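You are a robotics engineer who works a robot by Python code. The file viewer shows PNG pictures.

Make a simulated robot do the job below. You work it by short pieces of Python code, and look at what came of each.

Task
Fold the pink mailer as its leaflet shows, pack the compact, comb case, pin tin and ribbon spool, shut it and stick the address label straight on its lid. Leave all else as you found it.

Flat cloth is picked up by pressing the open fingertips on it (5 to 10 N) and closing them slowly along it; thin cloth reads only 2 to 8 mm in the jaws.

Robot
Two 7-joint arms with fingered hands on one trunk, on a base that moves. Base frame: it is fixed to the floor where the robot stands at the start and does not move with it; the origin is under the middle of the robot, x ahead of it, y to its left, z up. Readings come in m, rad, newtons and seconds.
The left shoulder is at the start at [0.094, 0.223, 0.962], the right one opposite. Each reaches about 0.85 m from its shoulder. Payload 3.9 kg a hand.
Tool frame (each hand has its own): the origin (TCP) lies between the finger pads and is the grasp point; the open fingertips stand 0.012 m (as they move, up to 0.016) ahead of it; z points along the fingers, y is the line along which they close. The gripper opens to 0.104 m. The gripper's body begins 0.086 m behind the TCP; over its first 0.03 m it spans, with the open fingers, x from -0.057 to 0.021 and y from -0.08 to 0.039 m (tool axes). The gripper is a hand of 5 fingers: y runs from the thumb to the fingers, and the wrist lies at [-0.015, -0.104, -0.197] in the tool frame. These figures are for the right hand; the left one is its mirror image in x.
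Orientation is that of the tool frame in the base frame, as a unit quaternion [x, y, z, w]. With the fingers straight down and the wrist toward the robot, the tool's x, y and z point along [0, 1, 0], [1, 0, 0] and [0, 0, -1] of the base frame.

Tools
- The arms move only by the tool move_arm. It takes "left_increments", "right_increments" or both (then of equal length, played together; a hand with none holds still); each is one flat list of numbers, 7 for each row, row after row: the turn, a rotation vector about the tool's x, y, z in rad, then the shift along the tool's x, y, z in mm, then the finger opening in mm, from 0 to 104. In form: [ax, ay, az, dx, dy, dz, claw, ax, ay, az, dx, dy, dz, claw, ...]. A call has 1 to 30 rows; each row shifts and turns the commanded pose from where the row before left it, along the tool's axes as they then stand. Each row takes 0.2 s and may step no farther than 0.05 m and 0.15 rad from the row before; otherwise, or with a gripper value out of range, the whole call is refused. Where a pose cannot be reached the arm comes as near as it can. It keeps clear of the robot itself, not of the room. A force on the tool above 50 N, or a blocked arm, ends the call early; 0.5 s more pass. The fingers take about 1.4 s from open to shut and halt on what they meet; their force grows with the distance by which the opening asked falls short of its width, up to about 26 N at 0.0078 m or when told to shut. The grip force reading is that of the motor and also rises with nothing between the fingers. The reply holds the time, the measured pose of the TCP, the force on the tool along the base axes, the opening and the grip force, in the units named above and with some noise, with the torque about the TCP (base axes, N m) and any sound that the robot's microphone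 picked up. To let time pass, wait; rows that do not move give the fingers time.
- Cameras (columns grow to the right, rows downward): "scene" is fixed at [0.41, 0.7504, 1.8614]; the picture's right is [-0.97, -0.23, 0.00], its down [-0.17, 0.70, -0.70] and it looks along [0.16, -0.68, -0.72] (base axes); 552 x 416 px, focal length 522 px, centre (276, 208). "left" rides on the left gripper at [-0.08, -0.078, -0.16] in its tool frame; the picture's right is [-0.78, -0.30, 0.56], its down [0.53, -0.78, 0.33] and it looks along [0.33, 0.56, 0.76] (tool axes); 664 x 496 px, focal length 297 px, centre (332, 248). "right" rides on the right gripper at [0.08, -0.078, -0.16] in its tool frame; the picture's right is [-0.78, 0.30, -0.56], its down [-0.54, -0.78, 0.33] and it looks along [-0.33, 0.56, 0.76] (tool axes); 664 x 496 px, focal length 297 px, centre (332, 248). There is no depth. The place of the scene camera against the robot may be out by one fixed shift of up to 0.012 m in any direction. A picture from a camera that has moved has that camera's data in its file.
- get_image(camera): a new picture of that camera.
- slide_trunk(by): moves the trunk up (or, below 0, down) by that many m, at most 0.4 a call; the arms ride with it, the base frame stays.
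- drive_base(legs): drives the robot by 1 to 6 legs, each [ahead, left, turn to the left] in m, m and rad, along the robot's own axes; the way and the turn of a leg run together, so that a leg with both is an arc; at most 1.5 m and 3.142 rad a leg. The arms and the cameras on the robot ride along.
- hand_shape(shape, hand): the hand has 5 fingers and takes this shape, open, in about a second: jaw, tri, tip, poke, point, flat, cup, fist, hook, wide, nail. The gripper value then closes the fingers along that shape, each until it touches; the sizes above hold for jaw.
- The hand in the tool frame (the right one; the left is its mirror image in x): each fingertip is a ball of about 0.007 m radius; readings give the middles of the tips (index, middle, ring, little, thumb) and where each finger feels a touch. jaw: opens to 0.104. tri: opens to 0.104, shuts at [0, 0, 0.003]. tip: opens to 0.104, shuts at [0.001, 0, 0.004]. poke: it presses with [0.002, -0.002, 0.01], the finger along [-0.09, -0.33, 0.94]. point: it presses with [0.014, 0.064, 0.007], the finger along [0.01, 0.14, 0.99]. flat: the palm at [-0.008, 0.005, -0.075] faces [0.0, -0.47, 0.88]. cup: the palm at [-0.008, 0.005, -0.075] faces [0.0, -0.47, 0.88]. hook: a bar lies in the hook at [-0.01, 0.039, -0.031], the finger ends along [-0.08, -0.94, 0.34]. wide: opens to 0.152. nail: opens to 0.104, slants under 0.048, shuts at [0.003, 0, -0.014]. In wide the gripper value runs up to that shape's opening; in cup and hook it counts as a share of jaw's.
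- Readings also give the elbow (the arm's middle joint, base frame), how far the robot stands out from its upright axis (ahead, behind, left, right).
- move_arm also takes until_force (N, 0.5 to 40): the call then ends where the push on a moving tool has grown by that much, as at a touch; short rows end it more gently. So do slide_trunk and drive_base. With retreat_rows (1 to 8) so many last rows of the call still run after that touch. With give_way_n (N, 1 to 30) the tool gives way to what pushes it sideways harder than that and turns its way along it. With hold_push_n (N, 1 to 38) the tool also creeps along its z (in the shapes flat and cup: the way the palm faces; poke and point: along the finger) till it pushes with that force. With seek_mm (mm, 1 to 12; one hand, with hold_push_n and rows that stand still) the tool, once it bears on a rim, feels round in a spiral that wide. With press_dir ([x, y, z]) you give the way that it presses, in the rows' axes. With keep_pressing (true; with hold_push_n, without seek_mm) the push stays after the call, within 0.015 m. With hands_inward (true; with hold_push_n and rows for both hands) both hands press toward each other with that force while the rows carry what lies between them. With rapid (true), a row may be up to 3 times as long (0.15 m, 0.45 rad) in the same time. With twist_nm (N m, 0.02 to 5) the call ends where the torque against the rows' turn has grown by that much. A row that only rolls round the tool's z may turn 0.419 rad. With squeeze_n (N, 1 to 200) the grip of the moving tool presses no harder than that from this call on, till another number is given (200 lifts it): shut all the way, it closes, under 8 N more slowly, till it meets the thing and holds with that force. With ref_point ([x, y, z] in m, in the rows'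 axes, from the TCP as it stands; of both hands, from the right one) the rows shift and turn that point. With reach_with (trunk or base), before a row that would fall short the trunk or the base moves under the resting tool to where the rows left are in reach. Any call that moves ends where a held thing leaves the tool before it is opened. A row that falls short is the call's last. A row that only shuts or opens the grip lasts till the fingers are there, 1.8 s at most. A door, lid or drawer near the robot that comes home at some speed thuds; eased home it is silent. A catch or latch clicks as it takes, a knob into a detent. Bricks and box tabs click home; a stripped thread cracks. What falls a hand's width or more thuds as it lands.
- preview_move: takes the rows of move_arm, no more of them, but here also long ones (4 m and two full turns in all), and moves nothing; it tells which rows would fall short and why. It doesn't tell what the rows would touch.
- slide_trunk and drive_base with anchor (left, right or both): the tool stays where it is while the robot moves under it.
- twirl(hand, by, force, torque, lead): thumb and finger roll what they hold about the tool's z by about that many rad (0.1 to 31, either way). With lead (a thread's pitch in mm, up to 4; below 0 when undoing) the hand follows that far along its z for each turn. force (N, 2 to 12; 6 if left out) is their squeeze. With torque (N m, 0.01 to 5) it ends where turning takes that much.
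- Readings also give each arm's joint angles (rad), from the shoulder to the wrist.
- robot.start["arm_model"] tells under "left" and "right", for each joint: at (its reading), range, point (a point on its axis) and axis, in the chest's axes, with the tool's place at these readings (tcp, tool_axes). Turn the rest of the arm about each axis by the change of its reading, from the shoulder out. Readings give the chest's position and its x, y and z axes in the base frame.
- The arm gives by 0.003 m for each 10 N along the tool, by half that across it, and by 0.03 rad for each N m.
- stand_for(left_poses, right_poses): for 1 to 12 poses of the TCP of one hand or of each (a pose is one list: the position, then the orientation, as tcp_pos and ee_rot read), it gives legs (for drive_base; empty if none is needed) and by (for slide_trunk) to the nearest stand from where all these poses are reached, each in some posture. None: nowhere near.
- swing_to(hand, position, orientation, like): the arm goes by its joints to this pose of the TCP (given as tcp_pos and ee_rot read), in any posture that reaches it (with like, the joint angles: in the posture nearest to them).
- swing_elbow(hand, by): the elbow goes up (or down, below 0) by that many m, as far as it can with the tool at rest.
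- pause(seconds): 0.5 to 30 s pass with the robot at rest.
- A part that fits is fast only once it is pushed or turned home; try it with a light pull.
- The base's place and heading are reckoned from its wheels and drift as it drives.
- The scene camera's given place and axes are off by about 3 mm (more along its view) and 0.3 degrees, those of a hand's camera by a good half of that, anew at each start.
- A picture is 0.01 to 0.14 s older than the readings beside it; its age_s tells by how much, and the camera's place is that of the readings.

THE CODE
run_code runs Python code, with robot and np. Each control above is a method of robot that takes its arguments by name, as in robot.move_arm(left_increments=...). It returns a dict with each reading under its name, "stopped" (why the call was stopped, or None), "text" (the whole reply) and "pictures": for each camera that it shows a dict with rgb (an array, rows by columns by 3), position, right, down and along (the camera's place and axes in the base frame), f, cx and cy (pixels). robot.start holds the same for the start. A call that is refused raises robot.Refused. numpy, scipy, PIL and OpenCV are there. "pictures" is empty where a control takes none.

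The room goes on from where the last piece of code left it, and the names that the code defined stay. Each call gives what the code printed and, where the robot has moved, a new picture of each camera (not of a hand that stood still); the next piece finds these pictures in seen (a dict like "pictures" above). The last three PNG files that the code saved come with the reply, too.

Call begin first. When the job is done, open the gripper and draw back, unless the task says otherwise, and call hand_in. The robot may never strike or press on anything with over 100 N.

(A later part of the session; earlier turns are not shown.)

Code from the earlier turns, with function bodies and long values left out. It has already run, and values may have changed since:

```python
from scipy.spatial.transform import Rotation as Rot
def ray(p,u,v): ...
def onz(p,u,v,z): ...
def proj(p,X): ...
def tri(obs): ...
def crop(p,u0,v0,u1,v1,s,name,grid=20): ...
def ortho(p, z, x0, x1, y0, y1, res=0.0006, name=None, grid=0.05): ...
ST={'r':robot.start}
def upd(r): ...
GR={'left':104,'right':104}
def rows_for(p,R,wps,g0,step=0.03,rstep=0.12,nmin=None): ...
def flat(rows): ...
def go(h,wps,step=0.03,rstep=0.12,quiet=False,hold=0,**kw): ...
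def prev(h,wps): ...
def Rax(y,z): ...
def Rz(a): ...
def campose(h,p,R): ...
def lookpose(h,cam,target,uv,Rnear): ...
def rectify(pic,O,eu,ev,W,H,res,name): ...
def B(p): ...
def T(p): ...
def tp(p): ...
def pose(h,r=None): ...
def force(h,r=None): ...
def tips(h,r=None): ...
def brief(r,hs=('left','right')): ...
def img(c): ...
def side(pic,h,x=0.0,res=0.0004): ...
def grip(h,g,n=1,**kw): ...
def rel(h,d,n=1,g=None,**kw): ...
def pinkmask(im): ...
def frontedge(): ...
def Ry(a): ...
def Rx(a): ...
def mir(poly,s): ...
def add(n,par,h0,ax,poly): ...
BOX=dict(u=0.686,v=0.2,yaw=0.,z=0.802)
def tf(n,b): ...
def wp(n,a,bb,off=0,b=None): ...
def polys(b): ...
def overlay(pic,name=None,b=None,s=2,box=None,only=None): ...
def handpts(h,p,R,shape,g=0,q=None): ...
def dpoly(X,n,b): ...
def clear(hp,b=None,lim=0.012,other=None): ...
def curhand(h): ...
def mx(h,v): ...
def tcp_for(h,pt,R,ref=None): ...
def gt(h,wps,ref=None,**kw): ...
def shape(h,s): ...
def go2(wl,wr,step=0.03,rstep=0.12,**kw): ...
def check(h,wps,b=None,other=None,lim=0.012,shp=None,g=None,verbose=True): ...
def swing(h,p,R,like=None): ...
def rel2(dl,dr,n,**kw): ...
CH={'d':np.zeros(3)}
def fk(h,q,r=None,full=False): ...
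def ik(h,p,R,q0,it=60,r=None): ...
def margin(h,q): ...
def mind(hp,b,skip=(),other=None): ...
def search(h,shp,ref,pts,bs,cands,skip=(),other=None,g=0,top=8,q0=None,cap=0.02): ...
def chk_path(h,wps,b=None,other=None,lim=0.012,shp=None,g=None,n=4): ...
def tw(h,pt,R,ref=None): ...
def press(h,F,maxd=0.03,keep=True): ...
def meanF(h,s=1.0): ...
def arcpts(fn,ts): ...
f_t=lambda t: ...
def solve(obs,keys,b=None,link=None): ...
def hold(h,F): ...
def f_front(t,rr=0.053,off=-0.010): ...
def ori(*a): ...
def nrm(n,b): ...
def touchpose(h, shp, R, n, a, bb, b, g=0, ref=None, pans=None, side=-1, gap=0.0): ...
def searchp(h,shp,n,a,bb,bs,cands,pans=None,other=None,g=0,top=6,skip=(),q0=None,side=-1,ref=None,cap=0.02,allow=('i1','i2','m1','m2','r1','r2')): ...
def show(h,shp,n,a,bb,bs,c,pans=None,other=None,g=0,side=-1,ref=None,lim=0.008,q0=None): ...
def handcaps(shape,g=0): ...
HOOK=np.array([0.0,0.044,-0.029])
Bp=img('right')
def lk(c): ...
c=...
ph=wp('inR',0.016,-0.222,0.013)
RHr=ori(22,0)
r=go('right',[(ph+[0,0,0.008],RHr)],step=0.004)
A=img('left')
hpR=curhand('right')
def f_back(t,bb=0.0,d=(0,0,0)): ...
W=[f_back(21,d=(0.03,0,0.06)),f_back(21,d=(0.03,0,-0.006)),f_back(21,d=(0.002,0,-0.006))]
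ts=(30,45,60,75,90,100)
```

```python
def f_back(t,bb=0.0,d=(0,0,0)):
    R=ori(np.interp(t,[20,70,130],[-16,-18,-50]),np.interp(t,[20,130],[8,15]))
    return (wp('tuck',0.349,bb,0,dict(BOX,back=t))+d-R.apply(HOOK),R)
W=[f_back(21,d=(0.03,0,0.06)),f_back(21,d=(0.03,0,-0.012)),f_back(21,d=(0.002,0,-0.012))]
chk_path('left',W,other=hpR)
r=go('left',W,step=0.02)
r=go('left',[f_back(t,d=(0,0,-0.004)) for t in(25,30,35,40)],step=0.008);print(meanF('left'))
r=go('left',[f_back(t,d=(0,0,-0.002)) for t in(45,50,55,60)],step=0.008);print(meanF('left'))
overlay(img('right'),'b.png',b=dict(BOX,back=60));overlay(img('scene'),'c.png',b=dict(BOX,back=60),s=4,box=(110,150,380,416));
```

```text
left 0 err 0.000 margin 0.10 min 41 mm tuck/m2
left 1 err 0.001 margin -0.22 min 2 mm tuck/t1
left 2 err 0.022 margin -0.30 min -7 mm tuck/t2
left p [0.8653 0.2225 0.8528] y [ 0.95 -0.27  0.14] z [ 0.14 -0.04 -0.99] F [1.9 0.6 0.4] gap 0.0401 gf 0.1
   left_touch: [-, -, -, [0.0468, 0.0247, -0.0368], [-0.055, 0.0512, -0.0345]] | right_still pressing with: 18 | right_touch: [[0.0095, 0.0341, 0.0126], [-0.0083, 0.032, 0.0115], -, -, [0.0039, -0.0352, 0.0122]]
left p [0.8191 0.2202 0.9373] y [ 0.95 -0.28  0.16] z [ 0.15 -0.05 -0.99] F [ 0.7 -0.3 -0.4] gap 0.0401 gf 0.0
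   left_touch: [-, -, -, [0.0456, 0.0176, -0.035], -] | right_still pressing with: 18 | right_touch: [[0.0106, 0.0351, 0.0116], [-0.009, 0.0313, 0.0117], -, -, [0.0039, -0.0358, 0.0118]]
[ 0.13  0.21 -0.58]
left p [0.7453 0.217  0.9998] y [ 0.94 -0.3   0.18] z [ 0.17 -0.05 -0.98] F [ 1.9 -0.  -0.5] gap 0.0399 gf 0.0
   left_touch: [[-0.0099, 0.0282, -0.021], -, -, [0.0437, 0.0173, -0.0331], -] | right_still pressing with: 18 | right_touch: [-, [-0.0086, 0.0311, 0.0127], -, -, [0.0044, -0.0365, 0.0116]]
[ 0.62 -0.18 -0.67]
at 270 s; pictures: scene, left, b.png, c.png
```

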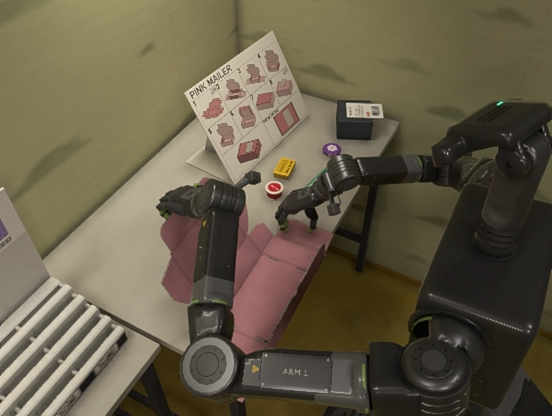

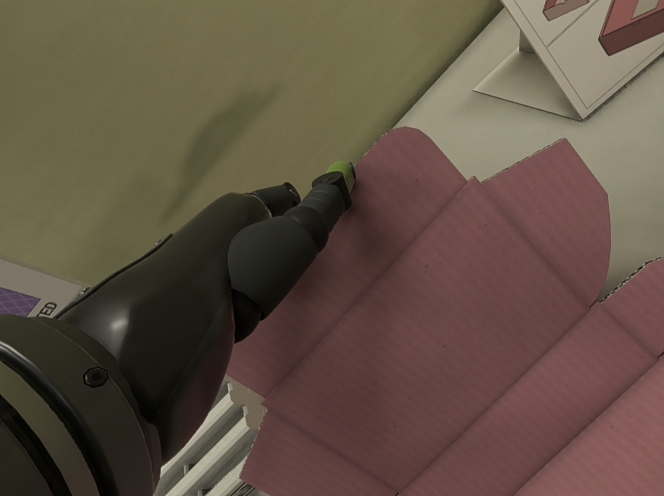

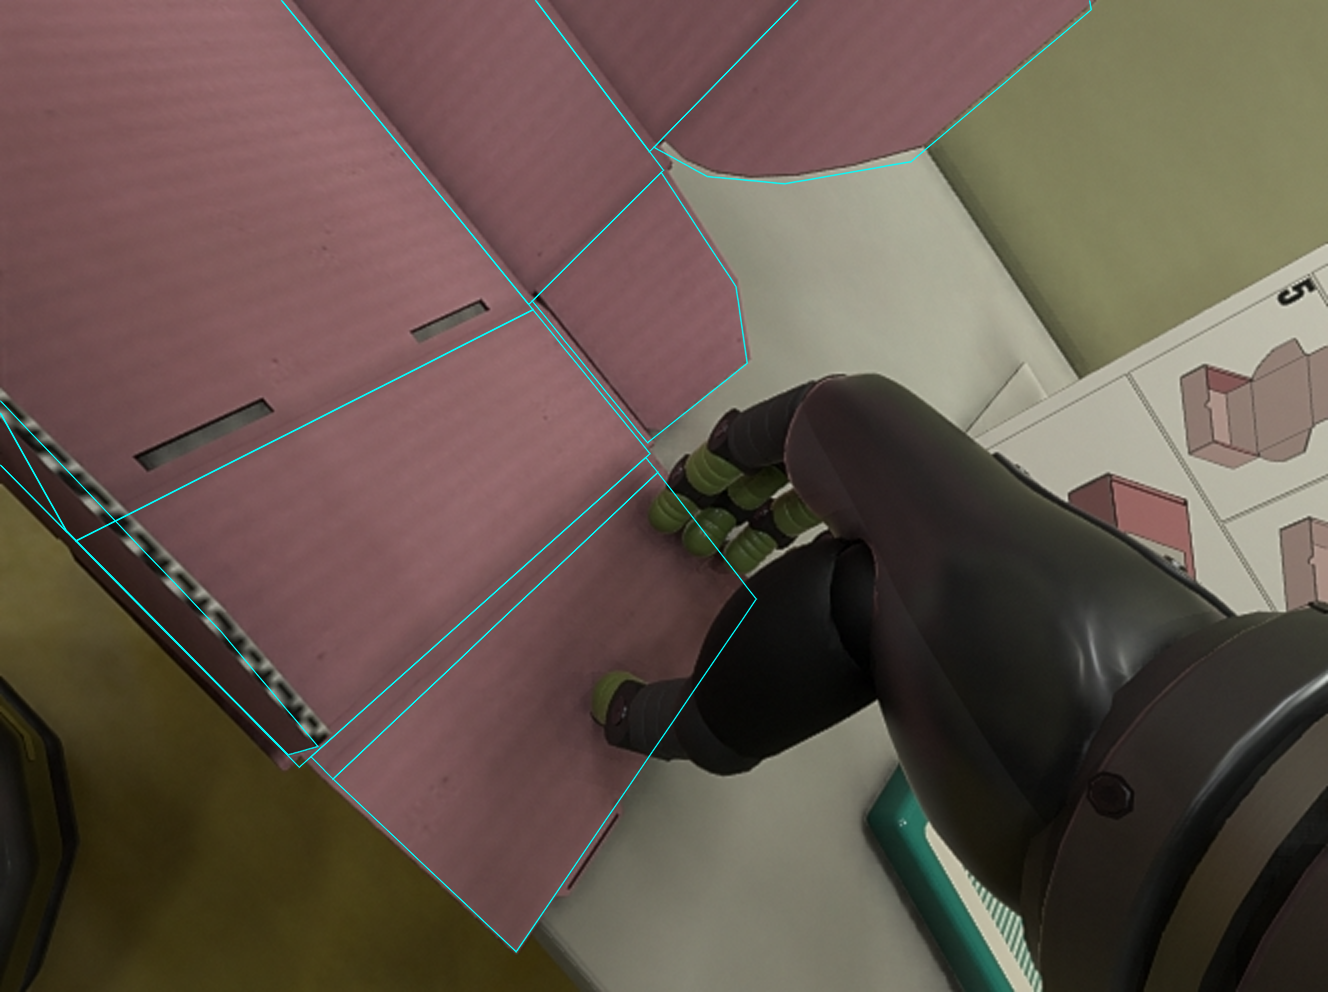

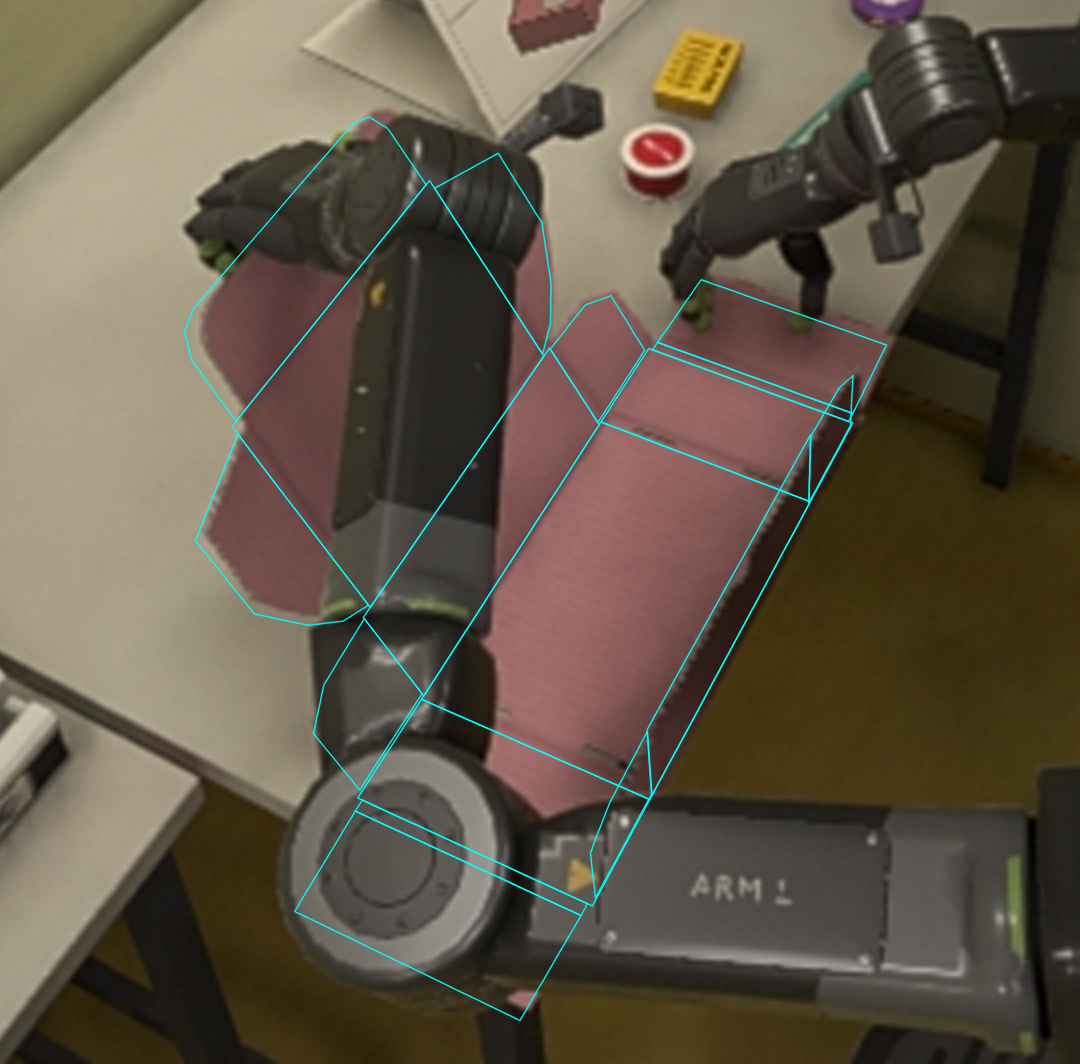

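```python
r=go('left',[f_back(t) for t in(65,70,75,80)],step=0.008)
r=upd(robot.drive_base(legs=[[-0.10,0,0]],anchor='both'));brief(r);print(r['robot x, y, heading'])
hpR=curhand('right')
ts=(90,105,118,130)
check('left',[f_back(t) for t in ts],b=[dict(BOX,back=t) for t in ts],other=hpR,lim=0.006)
for t in(110,120,130): print(t,mind(hpR,dict(BOX,back=t),[(n,['i2','m2','r2','t2','t1','l2']) for n in('inR','ridR','outR','table')]))
overlay(img('right'),'b.png',b=dict(BOX,back=80));
```

```text
left p [0.6565 0.22   1.0326] y [ 0.9  -0.39  0.21] z [ 0.19 -0.08 -0.98] F [ 0.2 -0.1 -0.5] gap 0.0401 gf 0.0
   left_touch: [[-0.0107, 0.0275, -0.0182], -, -, -, -] | right_still pressing with: 18 | right_touch: [-, [-0.0081, 0.0313, 0.0117], -, -, [0.0032, -0.0363, 0.0118]]
left p [0.6587 0.2211 1.0344] y [ 0.9  -0.39  0.2 ] z [ 0.19 -0.08 -0.98] F [0.8 0.4 0.2] gap 0.0401 gf 0.1
right p [ 0.5971 -0.0212  0.8143] y [0.93 0.37 0.  ] z [-0.  0. -1.] F [ 1.6  0.4 16.7] gap 0.0503 gf 0.0
   left_touch: [[-0.0103, 0.0277, -0.0178], -, -, -, -] | right_still pressing with: 18 | right_touch: [[0.01, 0.0336, 0.0118], [-0.009, 0.0296, 0.0117], -, -, [0.0039, -0.037, 0.0121]]
[0.0921, 0.1824, -0.258]
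0 err 0.0000 [ 1.45  0.48 -1.12  1.71  0.93 -1.26  0.66] tuck/i1:-5 tuck/i2:-5 tuck/l2:0 tuck/m2:-4 tuck/r2:0
1 err 0.0000 [ 1.39  0.6  -1.1   1.97  0.97 -1.25  0.66] tuck/i1:-8 tuck/i2:-7 tuck/l2:5 tuck/m2:-8 tuck/r2:-1
2 err 0.0000 [ 1.31  0.69 -1.1   2.16  0.97 -1.19  0.65] tuck/i1:-9 tuck/i2:-8 tuck/m1:3 tuck/m2:-5 tuck/r2:-2
3 err 0.0001 [ 1.21  0.76 -1.13  2.29  0.93 -1.1   0.61] tuck/i1:-7 tuck/i2:-6 tuck/m1:-1 tuck/m2:-8 tuck/r2:-5
110 (np.float64(0.00856200594049608), 'beR/i0')
120 (np.float64(0.010746926533137278), 'beR/i1')
130 (np.float64(0.011404754741840988), 'beR/i1')
at 277 s; pictures: scene, left, b.png
```

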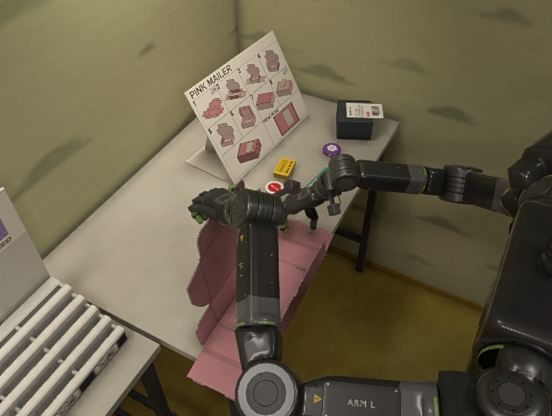

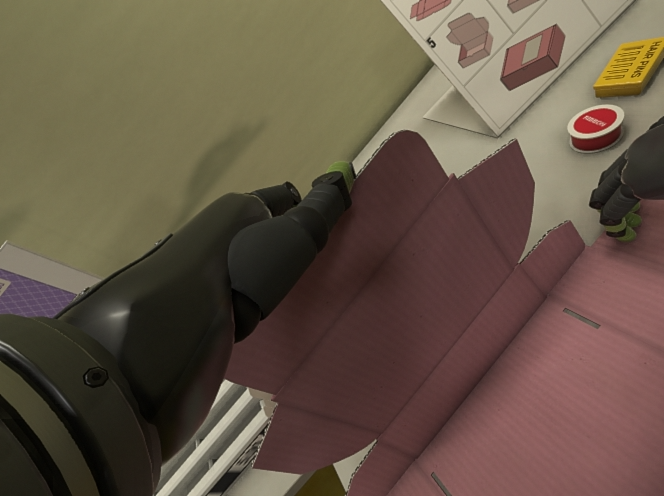

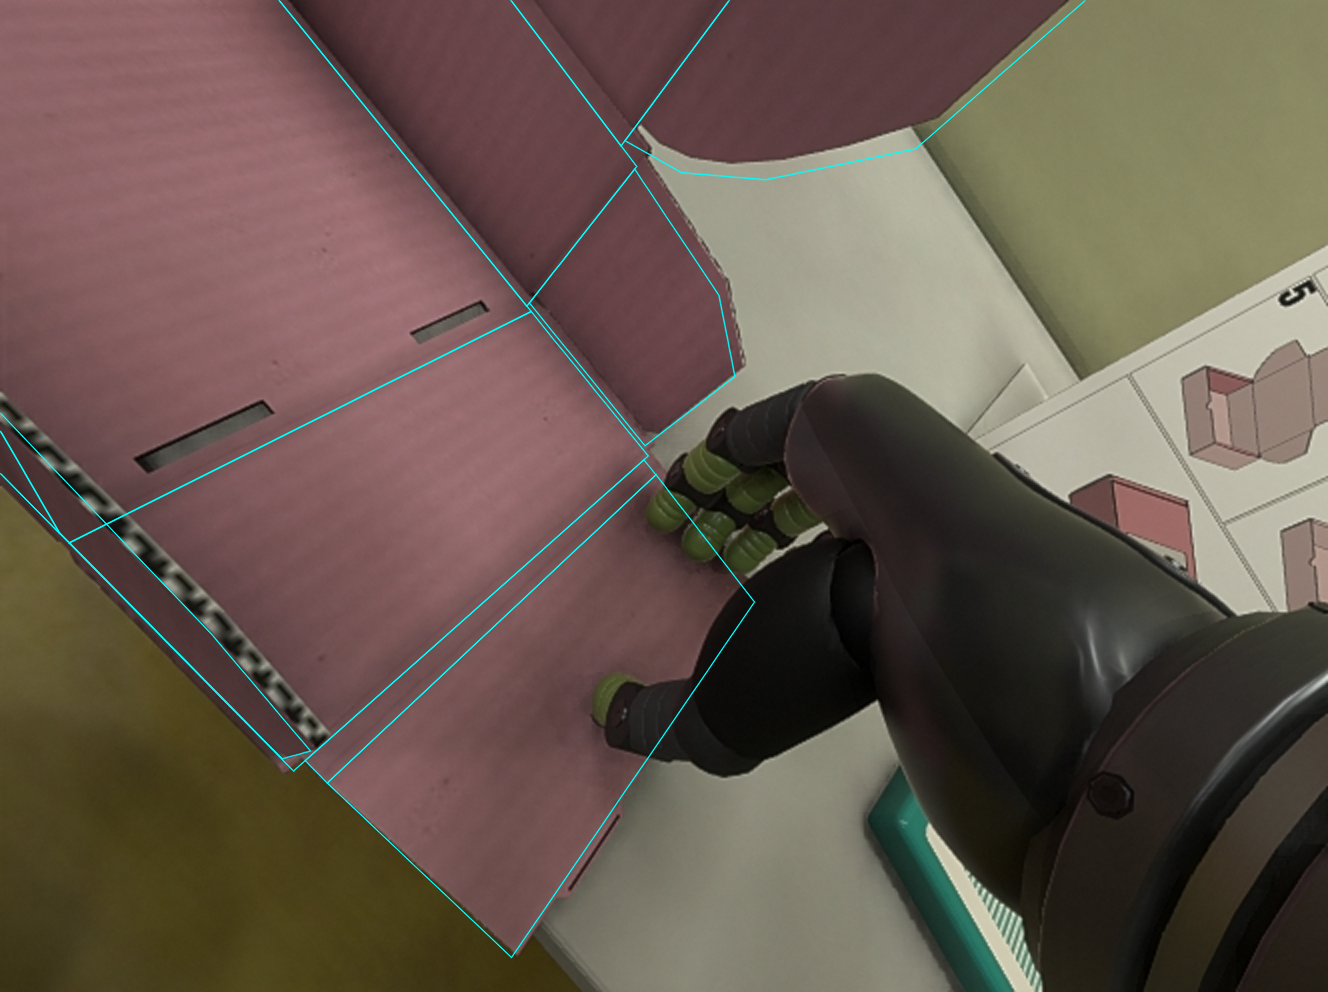

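```python
BOX.update(u=0.572)
r=go('left',[f_back(t,d=(0,0,0)) for t in range(85,121,5)],step=0.008);print(meanF('left'))
Bp=img('right');A=img('left')
overlay(Bp,'b.png',b=dict(BOX,back=120));overlay(A,'a.png',b=dict(BOX,back=120));
```

```text
left p [0.4813 0.2223 0.9986] y [ 0.69 -0.68  0.25] z [ 0.18 -0.18 -0.97] F [ 0.4 -0.5  0.1] gap 0.0401 gf 0.0
   left_touch: [[-0.0119, 0.0295, -0.009], -, -, -, -] | right_still pressing with: 18 | right_touch: [[0.0097, 0.0334, 0.0121], -, -, -, [0.0043, -0.0356, 0.0121]]
[0.46 0.03 0.37]
at 283 s; pictures: scene, left, b.png, a.png
```

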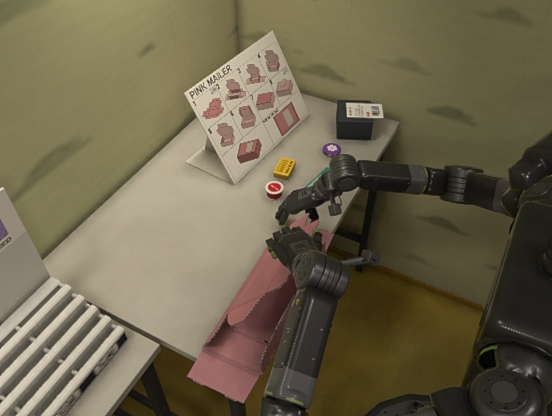

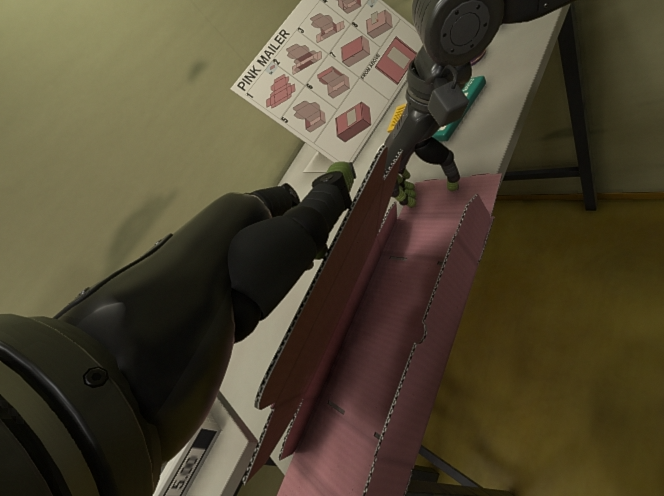

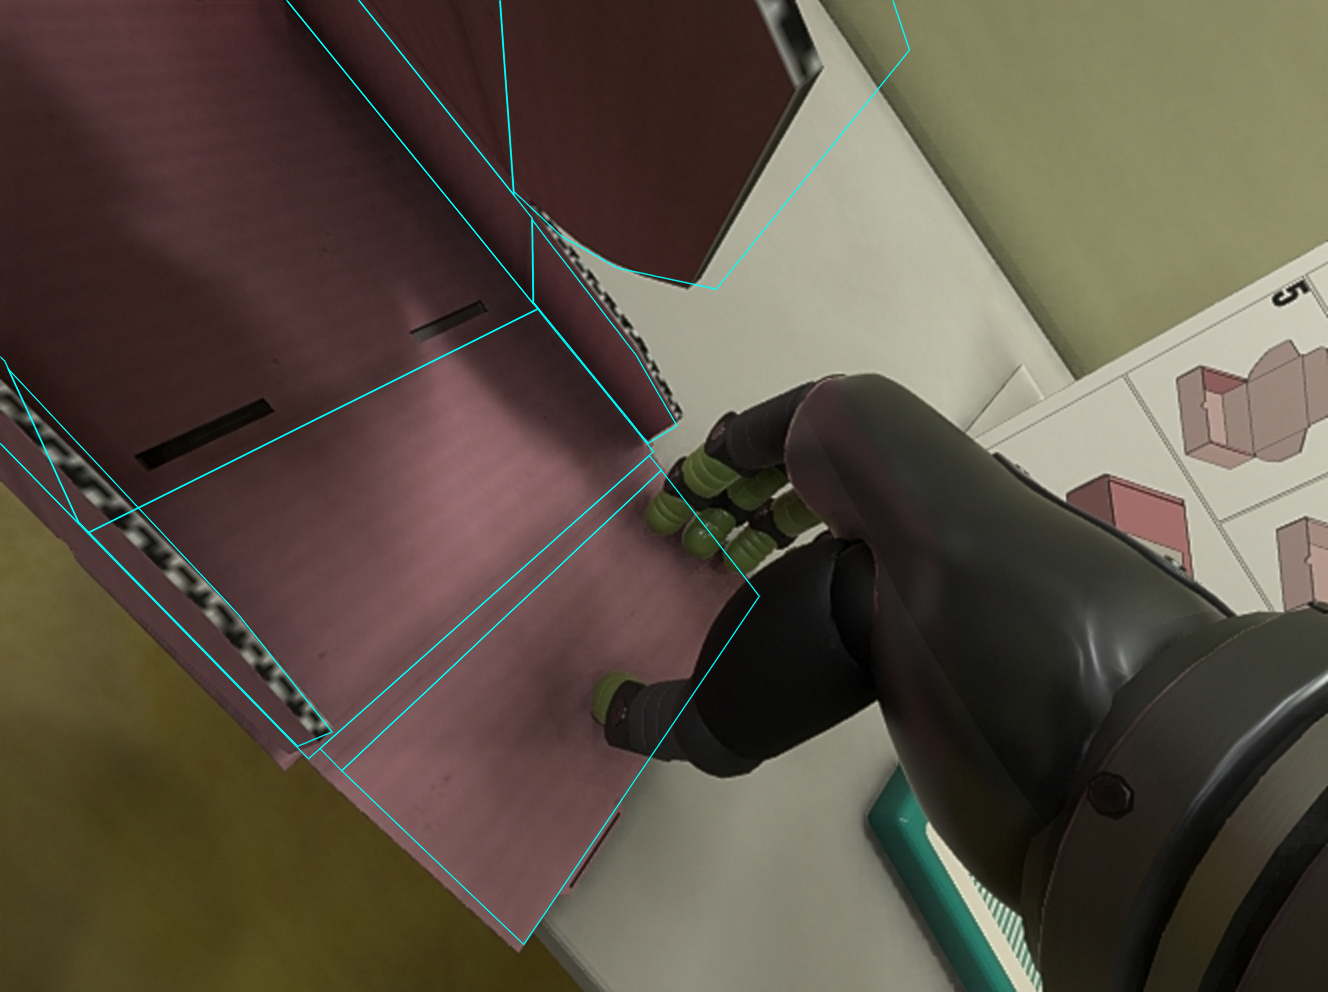

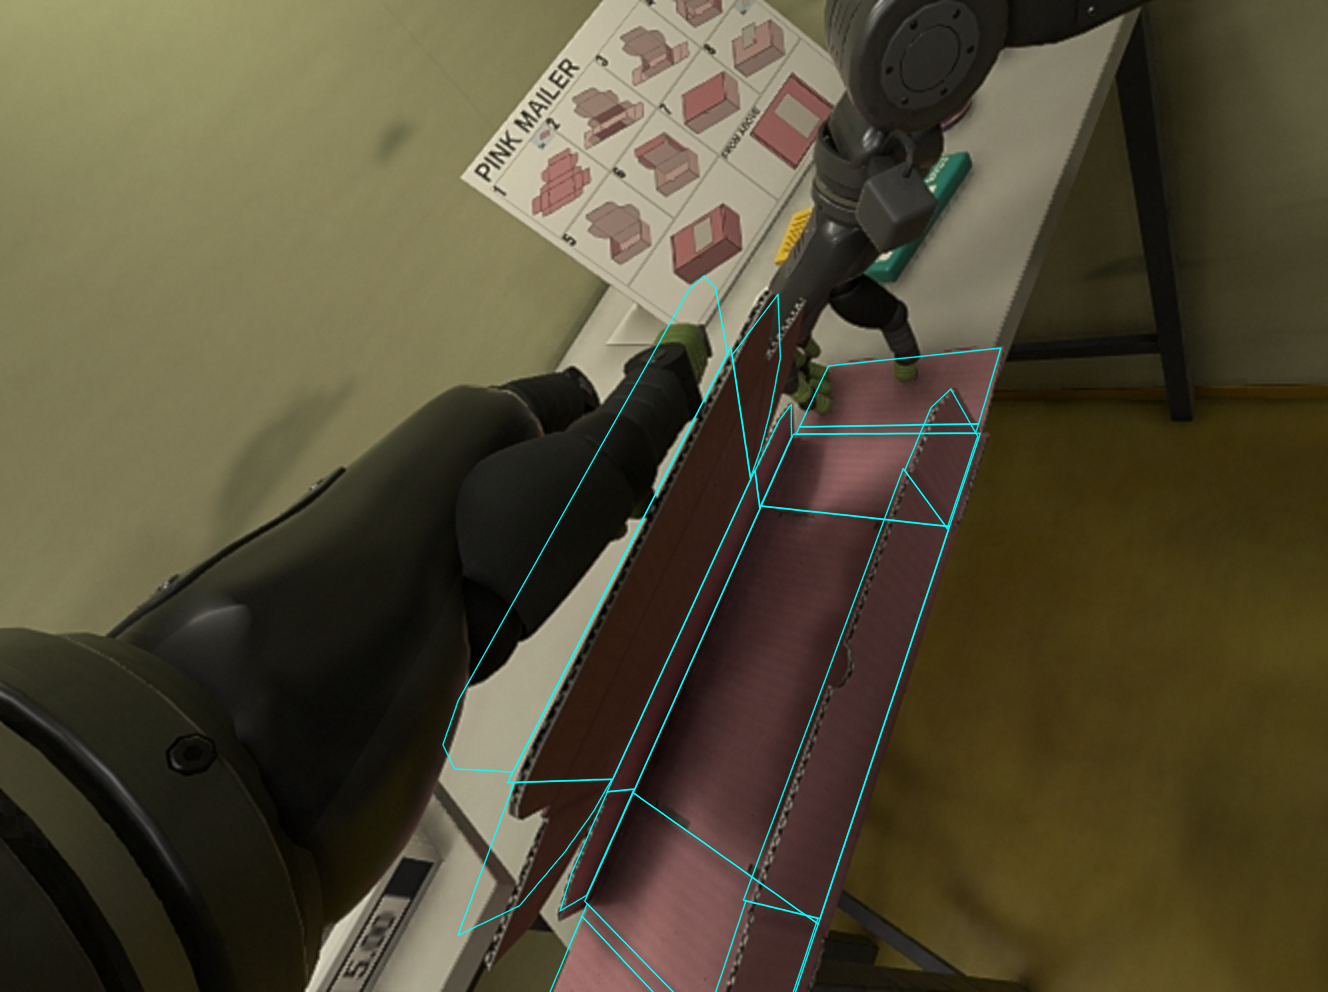

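```python
r=go('left',[f_back(124,d=(0,0,-0.006))],step=0.005);print(meanF('left'))
Bp0=img('right')
r=go('left',[f_back(t,d=(0,0,-0.003)) for t in range(118,76,-8)],step=0.012)
Bp=img('right');A=img('left')
overlay(Bp0,'c.png',b=dict(BOX,back=122,lid=7),box=(100,0,500,300),s=3);overlay(Bp,'b.png',b=dict(BOX,back=90),box=(100,0,500,300),s=3);overlay(A,'a.png',b=dict(BOX,back=90));
```

```text
left p [0.4686 0.2226 0.9824] y [ 0.66 -0.7   0.26] z [ 0.18 -0.19 -0.97] F [0.4 0.5 1.1] gap 0.0401 gf 0.1
   left_touch: [[-0.0119, 0.0292, -0.0096], -, -, -, -] | right_still pressing with: 18 | right_touch: [[0.0105, 0.033, 0.0119], [-0.0084, 0.0306, 0.0121], -, -, [0.0042, -0.0361, 0.0108]]
[0.53 0.03 0.46]
left p [0.6684 0.216  1.03  ] y [ 0.9  -0.38  0.2 ] z [ 0.19 -0.07 -0.98] F [-0.2  0.1  0.2] gap 0.0401 gf 0.0
   right_still pressing with: 18 | right_touch: [-, [-0.0092, 0.0314, 0.0122], -, -, [0.0037, -0.0361, 0.0121]]
at 291 s; pictures: scene, left, c.png, b.png, a.png
```

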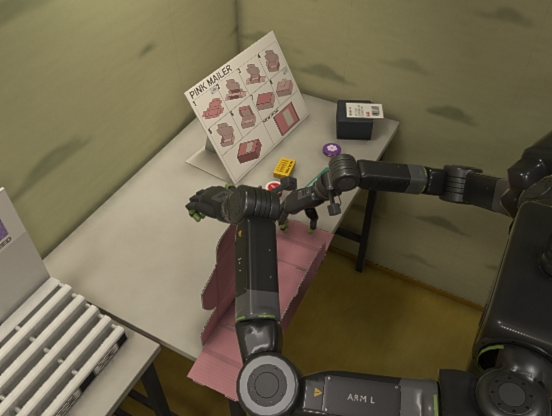

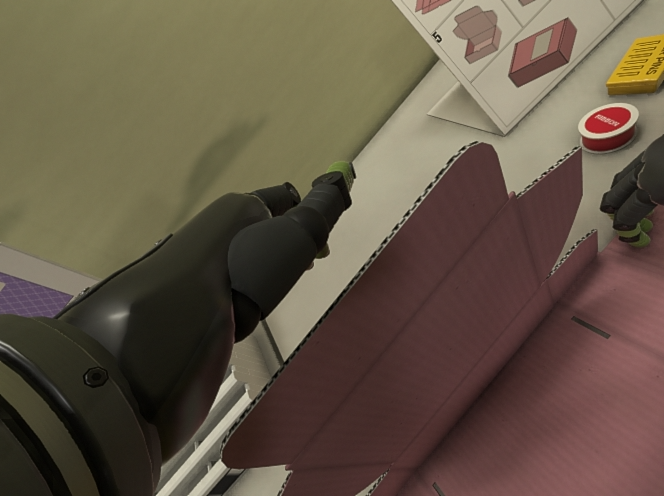

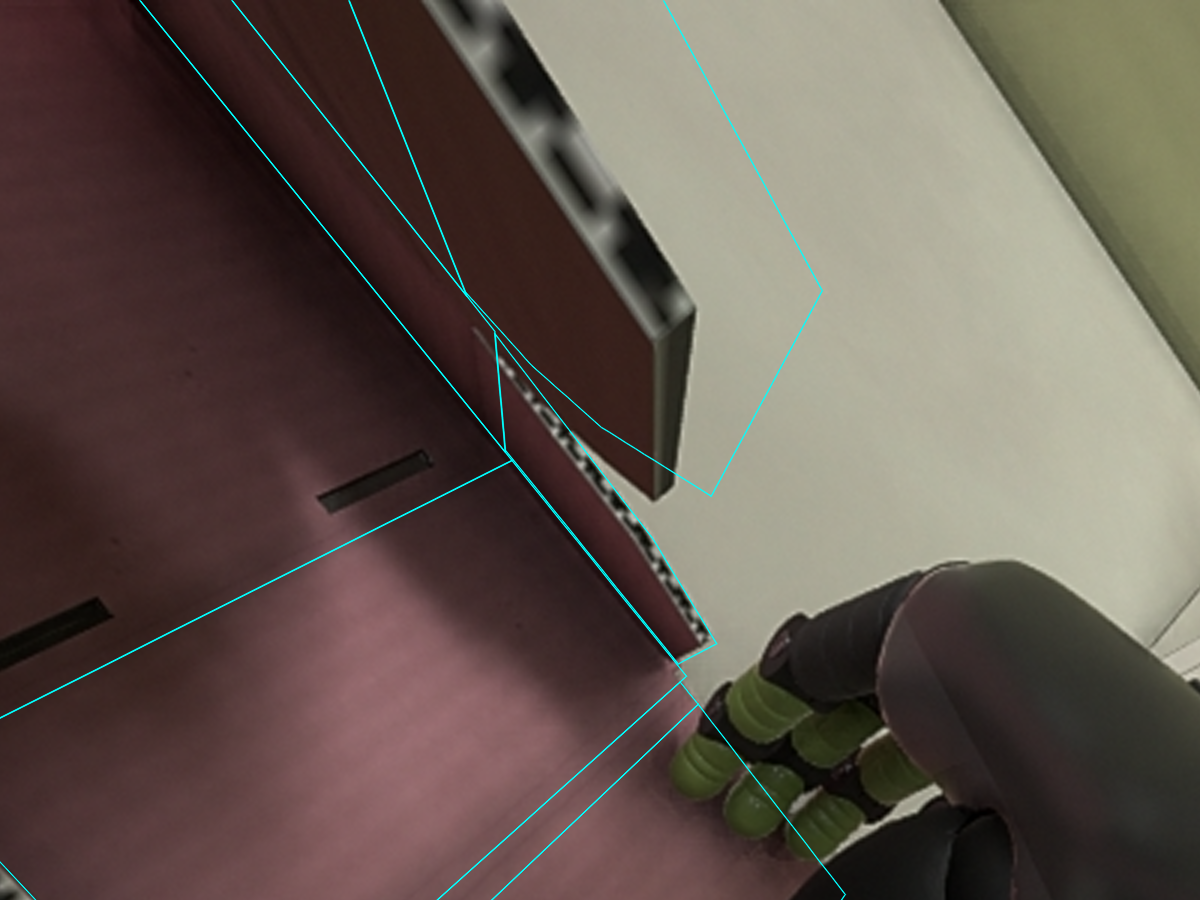

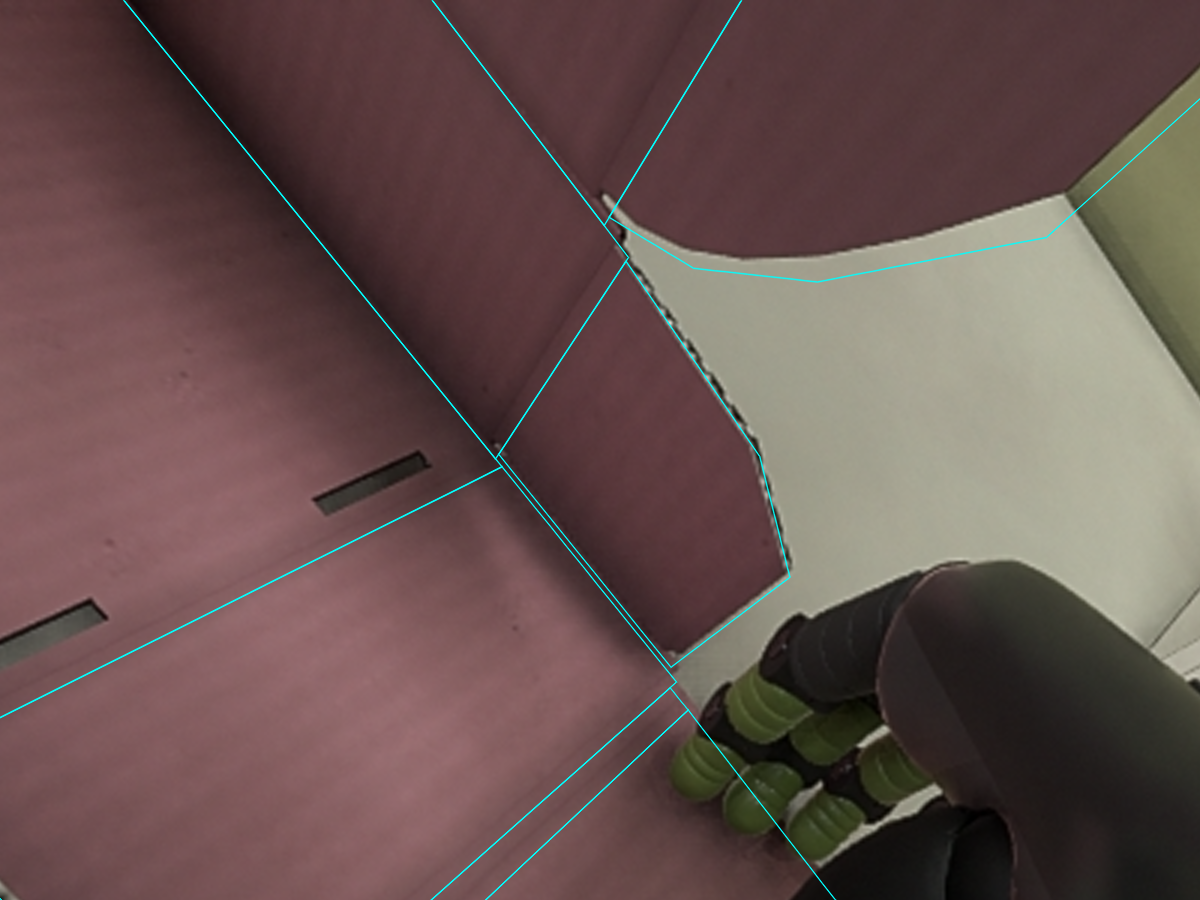

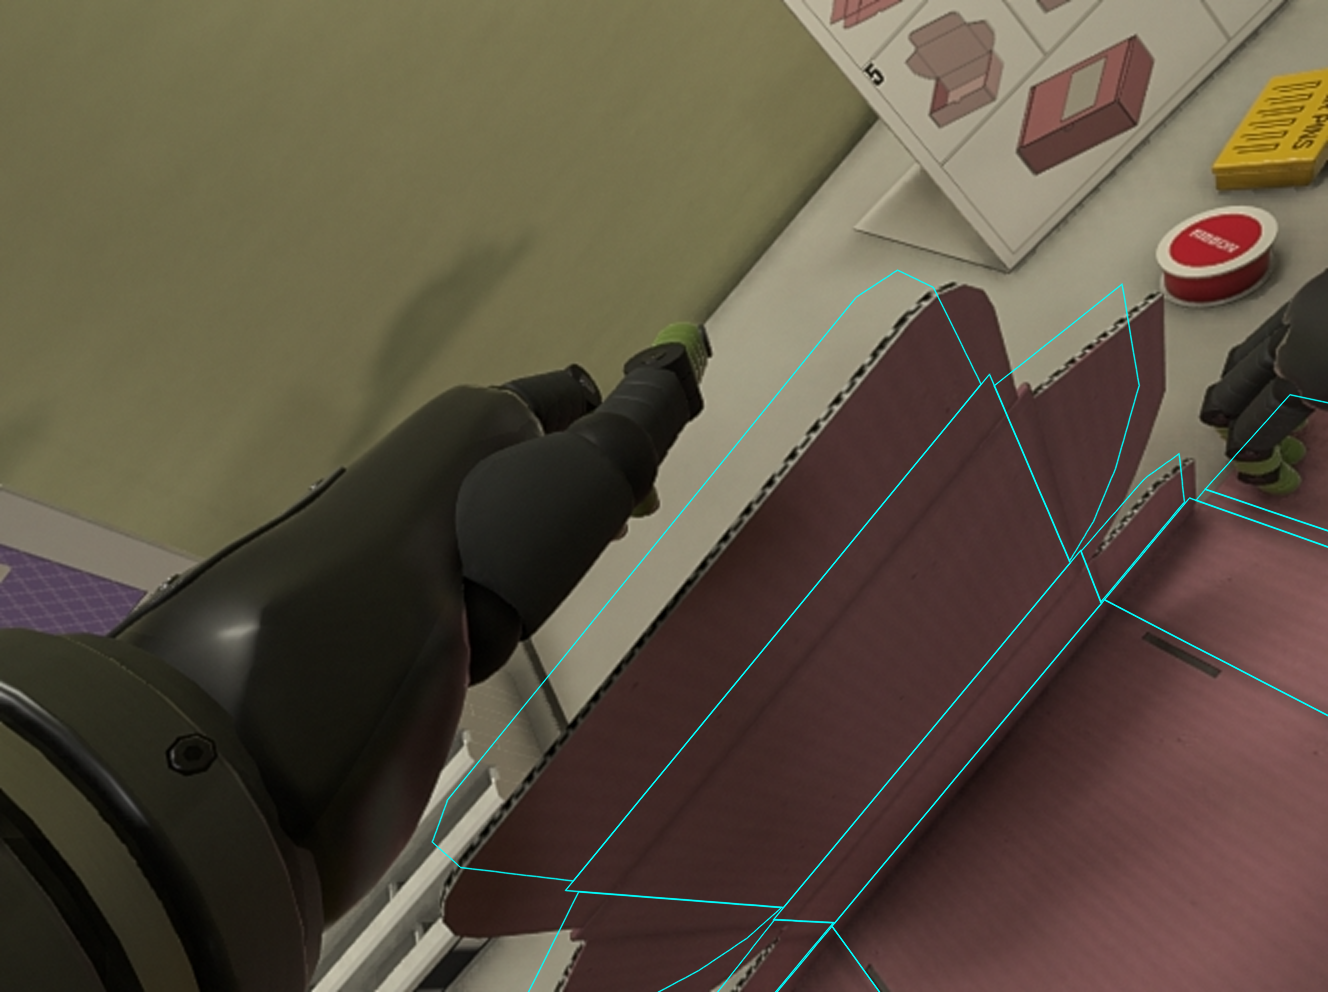

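```python
c=solve([(A,'lid',0.286,-0.105,512,193),(A,'flR',0.26,-0.164,581,147),(A,'lid',0.286,0.105,288,467),(A,'beR',0.125,-0.1815,596,230),(A,'base',0.054,-0.109,572,318),(A,'base',0.024,-0.109,609,337),
 (Bp,'beR',0.125,-0.1815,363,190.5),(Bp,'flR',0.203,-0.164,454,65),(Bp,'base',0.054,-0.109,241.5,153),(Bp,'base',0.024,-0.109,206.7,168.5)],['u','v','yaw','back','lid'],b=dict(BOX,back=90))
BOX.update(c)
CH['d']=np.array([0.04,0,0])
HS=[(n,['i2','m2','r2','t2','t1','l2']) for n in('base','table')]
for g in(40,80):
    print('hold',g)
    res=search('left','jaw',np.zeros(3),[wp('base',0.0,0.035,0.013)],[BOX],[(y,p,0) for y in(-30,-45,-60,-75) for p in(0,)],skip=HS,g=g,top=4)
hpL=handpts('left',wp('base',0.0,0.035,0.013),ori(-60,0),'jaw',80,res[0][5])
ths=(0,40,80,120)
print('front ear')
searchp('right','point','feR',-0.074-0.024,-0.165,[dict(BOX,feR=t) for t in ths],[((y0,p0,0),(y1,p1,0)) for y0 in(20,45,70) for y1 in(50,70,90) for p0 in(10,25) for p1 in(10,25)],other=hpL,top=4,q0=[0.8,0.8,-0.8,1.6,1,-1,0])
print('back ear')
searchp('right','point','beR',0.074+0.024,-0.168,[dict(BOX,beR=t,feR=85) for t in ths],[((y0,p0,r0),(y1,p1,0)) for y0 in(60,75,90) for y1 in(70,90) for p0 in(0,15,30) for p1 in(10,25) for r0 in(0,)],other=hpL,top=4,q0=[0.8,0.8,-0.8,1.6,1,-1,0])
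CH['d']=np.zeros(3)
```

```text
{'u': 0.5699, 'v': 0.2006, 'yaw': 1.9783, 'back': 89.5208, 'lid': 4.8991} res [ -0.3   1.7  -4.7  -0.7   0.3  -0.7  -6.4  -1.7  -2.4  -0.9  -4.2  -1.   -2.9   0.3 -12.3  13.1  -2.7   3.9  -2.4   4.4]
hold 40
(-60, 0, 0) 0.82 6 back/l0@0 [ 1.13  0.59 -1.31  1.69  1.16 -0.95 -0.  ]
(-30, 0, 0) 0.68 6 back/l0@0 [ 1.1   0.56 -1.33  1.83  0.69 -1.14  0.77]
(-45, 0, 0) 0.74 4 back/l0@0 [ 1.11  0.59 -1.31  1.78  0.9  -1.01  0.41]
(-75, 0, 0) 0.93 -2 flL/wrist@0 [ 1.16  0.57 -1.3   1.58  1.42 -0.98 -0.42]
hold 80
(-60, 0, 0) 0.82 1 back/l0@0 [ 1.13  0.59 -1.31  1.69  1.16 -0.95 -0.  ]
(-75, 0, 0) 0.93 -2 flL/wrist@0 [ 1.16  0.57 -1.3   1.58  1.42 -0.98 -0.42]
(-45, 0, 0) 0.74 -3 back/l0@0 [ 1.11  0.59 -1.31  1.78  0.9  -1.01  0.41]
(-30, 0, 0) 0.68 -3 back/l0@0 [ 1.1   0.56 -1.33  1.83  0.69 -1.14  0.77]
front ear
((45, 25, 0), (70, 25, 0)) 0.4 14 outR/i2@2 i2 i2 i2 i2 [ 0.7   0.93 -0.97  1.66  2.01 -0.68 -1.17]
((45, 25, 0), (90, 25, 0)) 0.4 14 outR/i2@2 i2 i2 i2 i2 [ 0.85  0.72 -0.93  1.28  2.1  -1.17 -1.48]
((45, 25, 0), (90, 10, 0)) 0.4 11 feR/i0@3 i2 i2 i2 i2 [ 1.    0.76 -1.08  1.43  1.88 -1.15 -1.19]
((45, 10, 0), (70, 25, 0)) 0.32 11 feR/i0@0 i2 i2 i2 i2 [ 0.58  0.87 -0.77  1.66  1.88 -0.78 -1.11]
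back ear
((75, 30, 0), (90, 25, 0)) 0.41 5 beR/i0@0 i1 i2 i2 i2 [ 0.88  0.53 -0.73  1.03  1.92 -1.35 -1.5 ]
((90, 0, 0), (90, 25, 0)) 0.37 4 beR/i0@0 i1 i2 i2 i2 [ 0.87  0.52 -0.71  1.03  1.9  -1.36 -1.5 ]
((75, 15, 0), (90, 25, 0)) 0.62 3 beR/i0@0 i1 i2 i2 i2 [ 0.87  0.53 -0.73  1.03  1.92 -1.35 -1.5 ]
((75, 0, 0), (90, 25, 0)) 0.65 3 beR/i0@0 i1 i2 i2 i2 [ 0.87  0.53 -0.72  1.03  1.91 -1.36 -1.5 ]
at 291 s; pictures: none, as the robot has not moved
```

```python
BOX.update(u=0.569,v=0.200,yaw=1.8,back=90.5,lid=4)
def safe_go(h,W,other=True,minc=0.004,b=None,skip=(),n=5,**kw):
    p,R=pose(h);q=ST['r'][h+'_joint angles'];b=b or BOX;o=curhand('right' if h=='left' else 'left') if other else None;g=GR[h];bad=False
    for i,w in enumerate(W):
        p1=np.array(w[0]) if w[0] is not None else p;R1=w[1] if w[1] is not None else R;rv=(R.inv()*R1).as_rotvec();md=(1,'');me=0;g1=w[2] if len(w)>2 else g
        nn=max(n,int(np.linalg.norm(p1-p)/0.015))
        for t in np.linspace(0,1,nn+1)[1:]:
            pp=p+(p1-p)*t;RR=R*Rot.from_rotvec(rv*t);q,e=ik(h,pp,RR,q);me=max(me,e)
            md=min(md,mind(handpts(h,pp,RR,ST['r'][h+'_shape'],g+(g1-g)*t,q),b,skip,o))
        if me>0.004 or md[0]<minc: bad=True;print('  !!',h,i,'err %.3f'%me,'min %.0f mm'%(md[0]*1000),md[1])
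        p,R,g=p1,R1,g1
    if bad: raise RuntimeError('path not clear')
    return go(h,W,**kw)
p,R=pose('left')
safe_go('left',[(p+[0,0,0.07],R),([0.55,0.33,1.12],ori(-45,5)),([0.53,0.33,1.02],ori(-50,0))])
shape('left','jaw')
r=go('left',[(None,None,50)])
r=upd(robot.drive_base(legs=[[0.04,0,0]],anchor='both'));brief(r)
ph=wp('base',-0.008,0.035,0.013);RHl=ori(-55,0)
safe_go('left',[(ph+[-0.01,0,0.10],RHl),(ph+[0,0,0.012],RHl)])
A=img('left');overlay(A,'a.png')
press('left',15,0.025);print(tips('left'))
```

```text
left p [0.5302 0.3314 1.0185] y [ 0.65 -0.76  0.  ] z [ 0. -0. -1.] F [-0.1 -0.7 -1.1] gap 0.0401 gf 0.1
   right_still pressing with: 18 | right_touch: [[0.0097, 0.0339, 0.0122], [-0.0091, 0.0308, 0.0118], -, -, [0.0039, -0.0365, 0.012]]
left p [0.5302 0.3312 1.0186] y [ 0.65 -0.76  0.  ] z [ 0. -0. -1.] F [ 0.4  1.2 -0.1] gap 0.0498 gf 0.0
   left_mean force: [0.03, -0.16, -0.06] | right_mean force: [0.16, -0.51, 18.24] | right_still pressing with: 18 | right_touch: [[0.0101, 0.034, 0.0119], [-0.007, 0.0307, 0.0114], -, -, [0.0038, -0.0367, 0.0119]]
left p [0.5294 0.3318 1.0194] y [ 0.65 -0.76  0.  ] z [ 0. -0. -1.] F [-0.3 -0.4  1.2] gap 0.0496 gf 0.0
right p [ 0.5967 -0.021   0.8145] y [0.93 0.38 0.  ] z [ 0.  0. -1.] F [ 0.6 -0.6 18.6] gap 0.0505 gf 0.0
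   right_still pressing with: 18 | right_touch: [-, [-0.0093, 0.0322, 0.0125], -, -, [0.0032, -0.0369, 0.0124]]
left p [0.5621 0.2334 0.8267] y [ 0.57 -0.82 -0.  ] z [ 0.  0. -1.] F [-0.   0.1  0.9] gap 0.0497 gf 0.0
   right_still pressing with: 18 | right_touch: [-, [-0.0078, 0.0295, 0.0119], -, -, [0.0037, -0.0375, 0.0124]]
left p [0.5604 0.2333 0.8147] y [ 0.57 -0.82  0.  ] z [ 0.01  0.   -1.  ] F [-1.4  1.3 15.3] gap 0.0505 gf 0.1
   left_mean force: [-0.16, 1.36, 13.02] | left_still pressing with: 15 | left_touch: [[-0.0101, 0.0337, 0.0124], -, -, -, [-0.0046, -0.0367, 0.0115]] | right_mean force: [2.0, -0.44, 17.79] | right_still pressing with: 18 | right_touch: [-, [-0.0088, 0.0319, 0.0118], -, -, [0.0036, -0.0371, 0.0117]]
[[0.5749 0.2038 0.8106]
 [0.5879 0.2138 0.811 ]
 [0.6024 0.2213 0.8149]
 [0.6141 0.2288 0.8265]
 [0.5414 0.26   0.8118]]
at 305 s; pictures: scene, left, a.png
```

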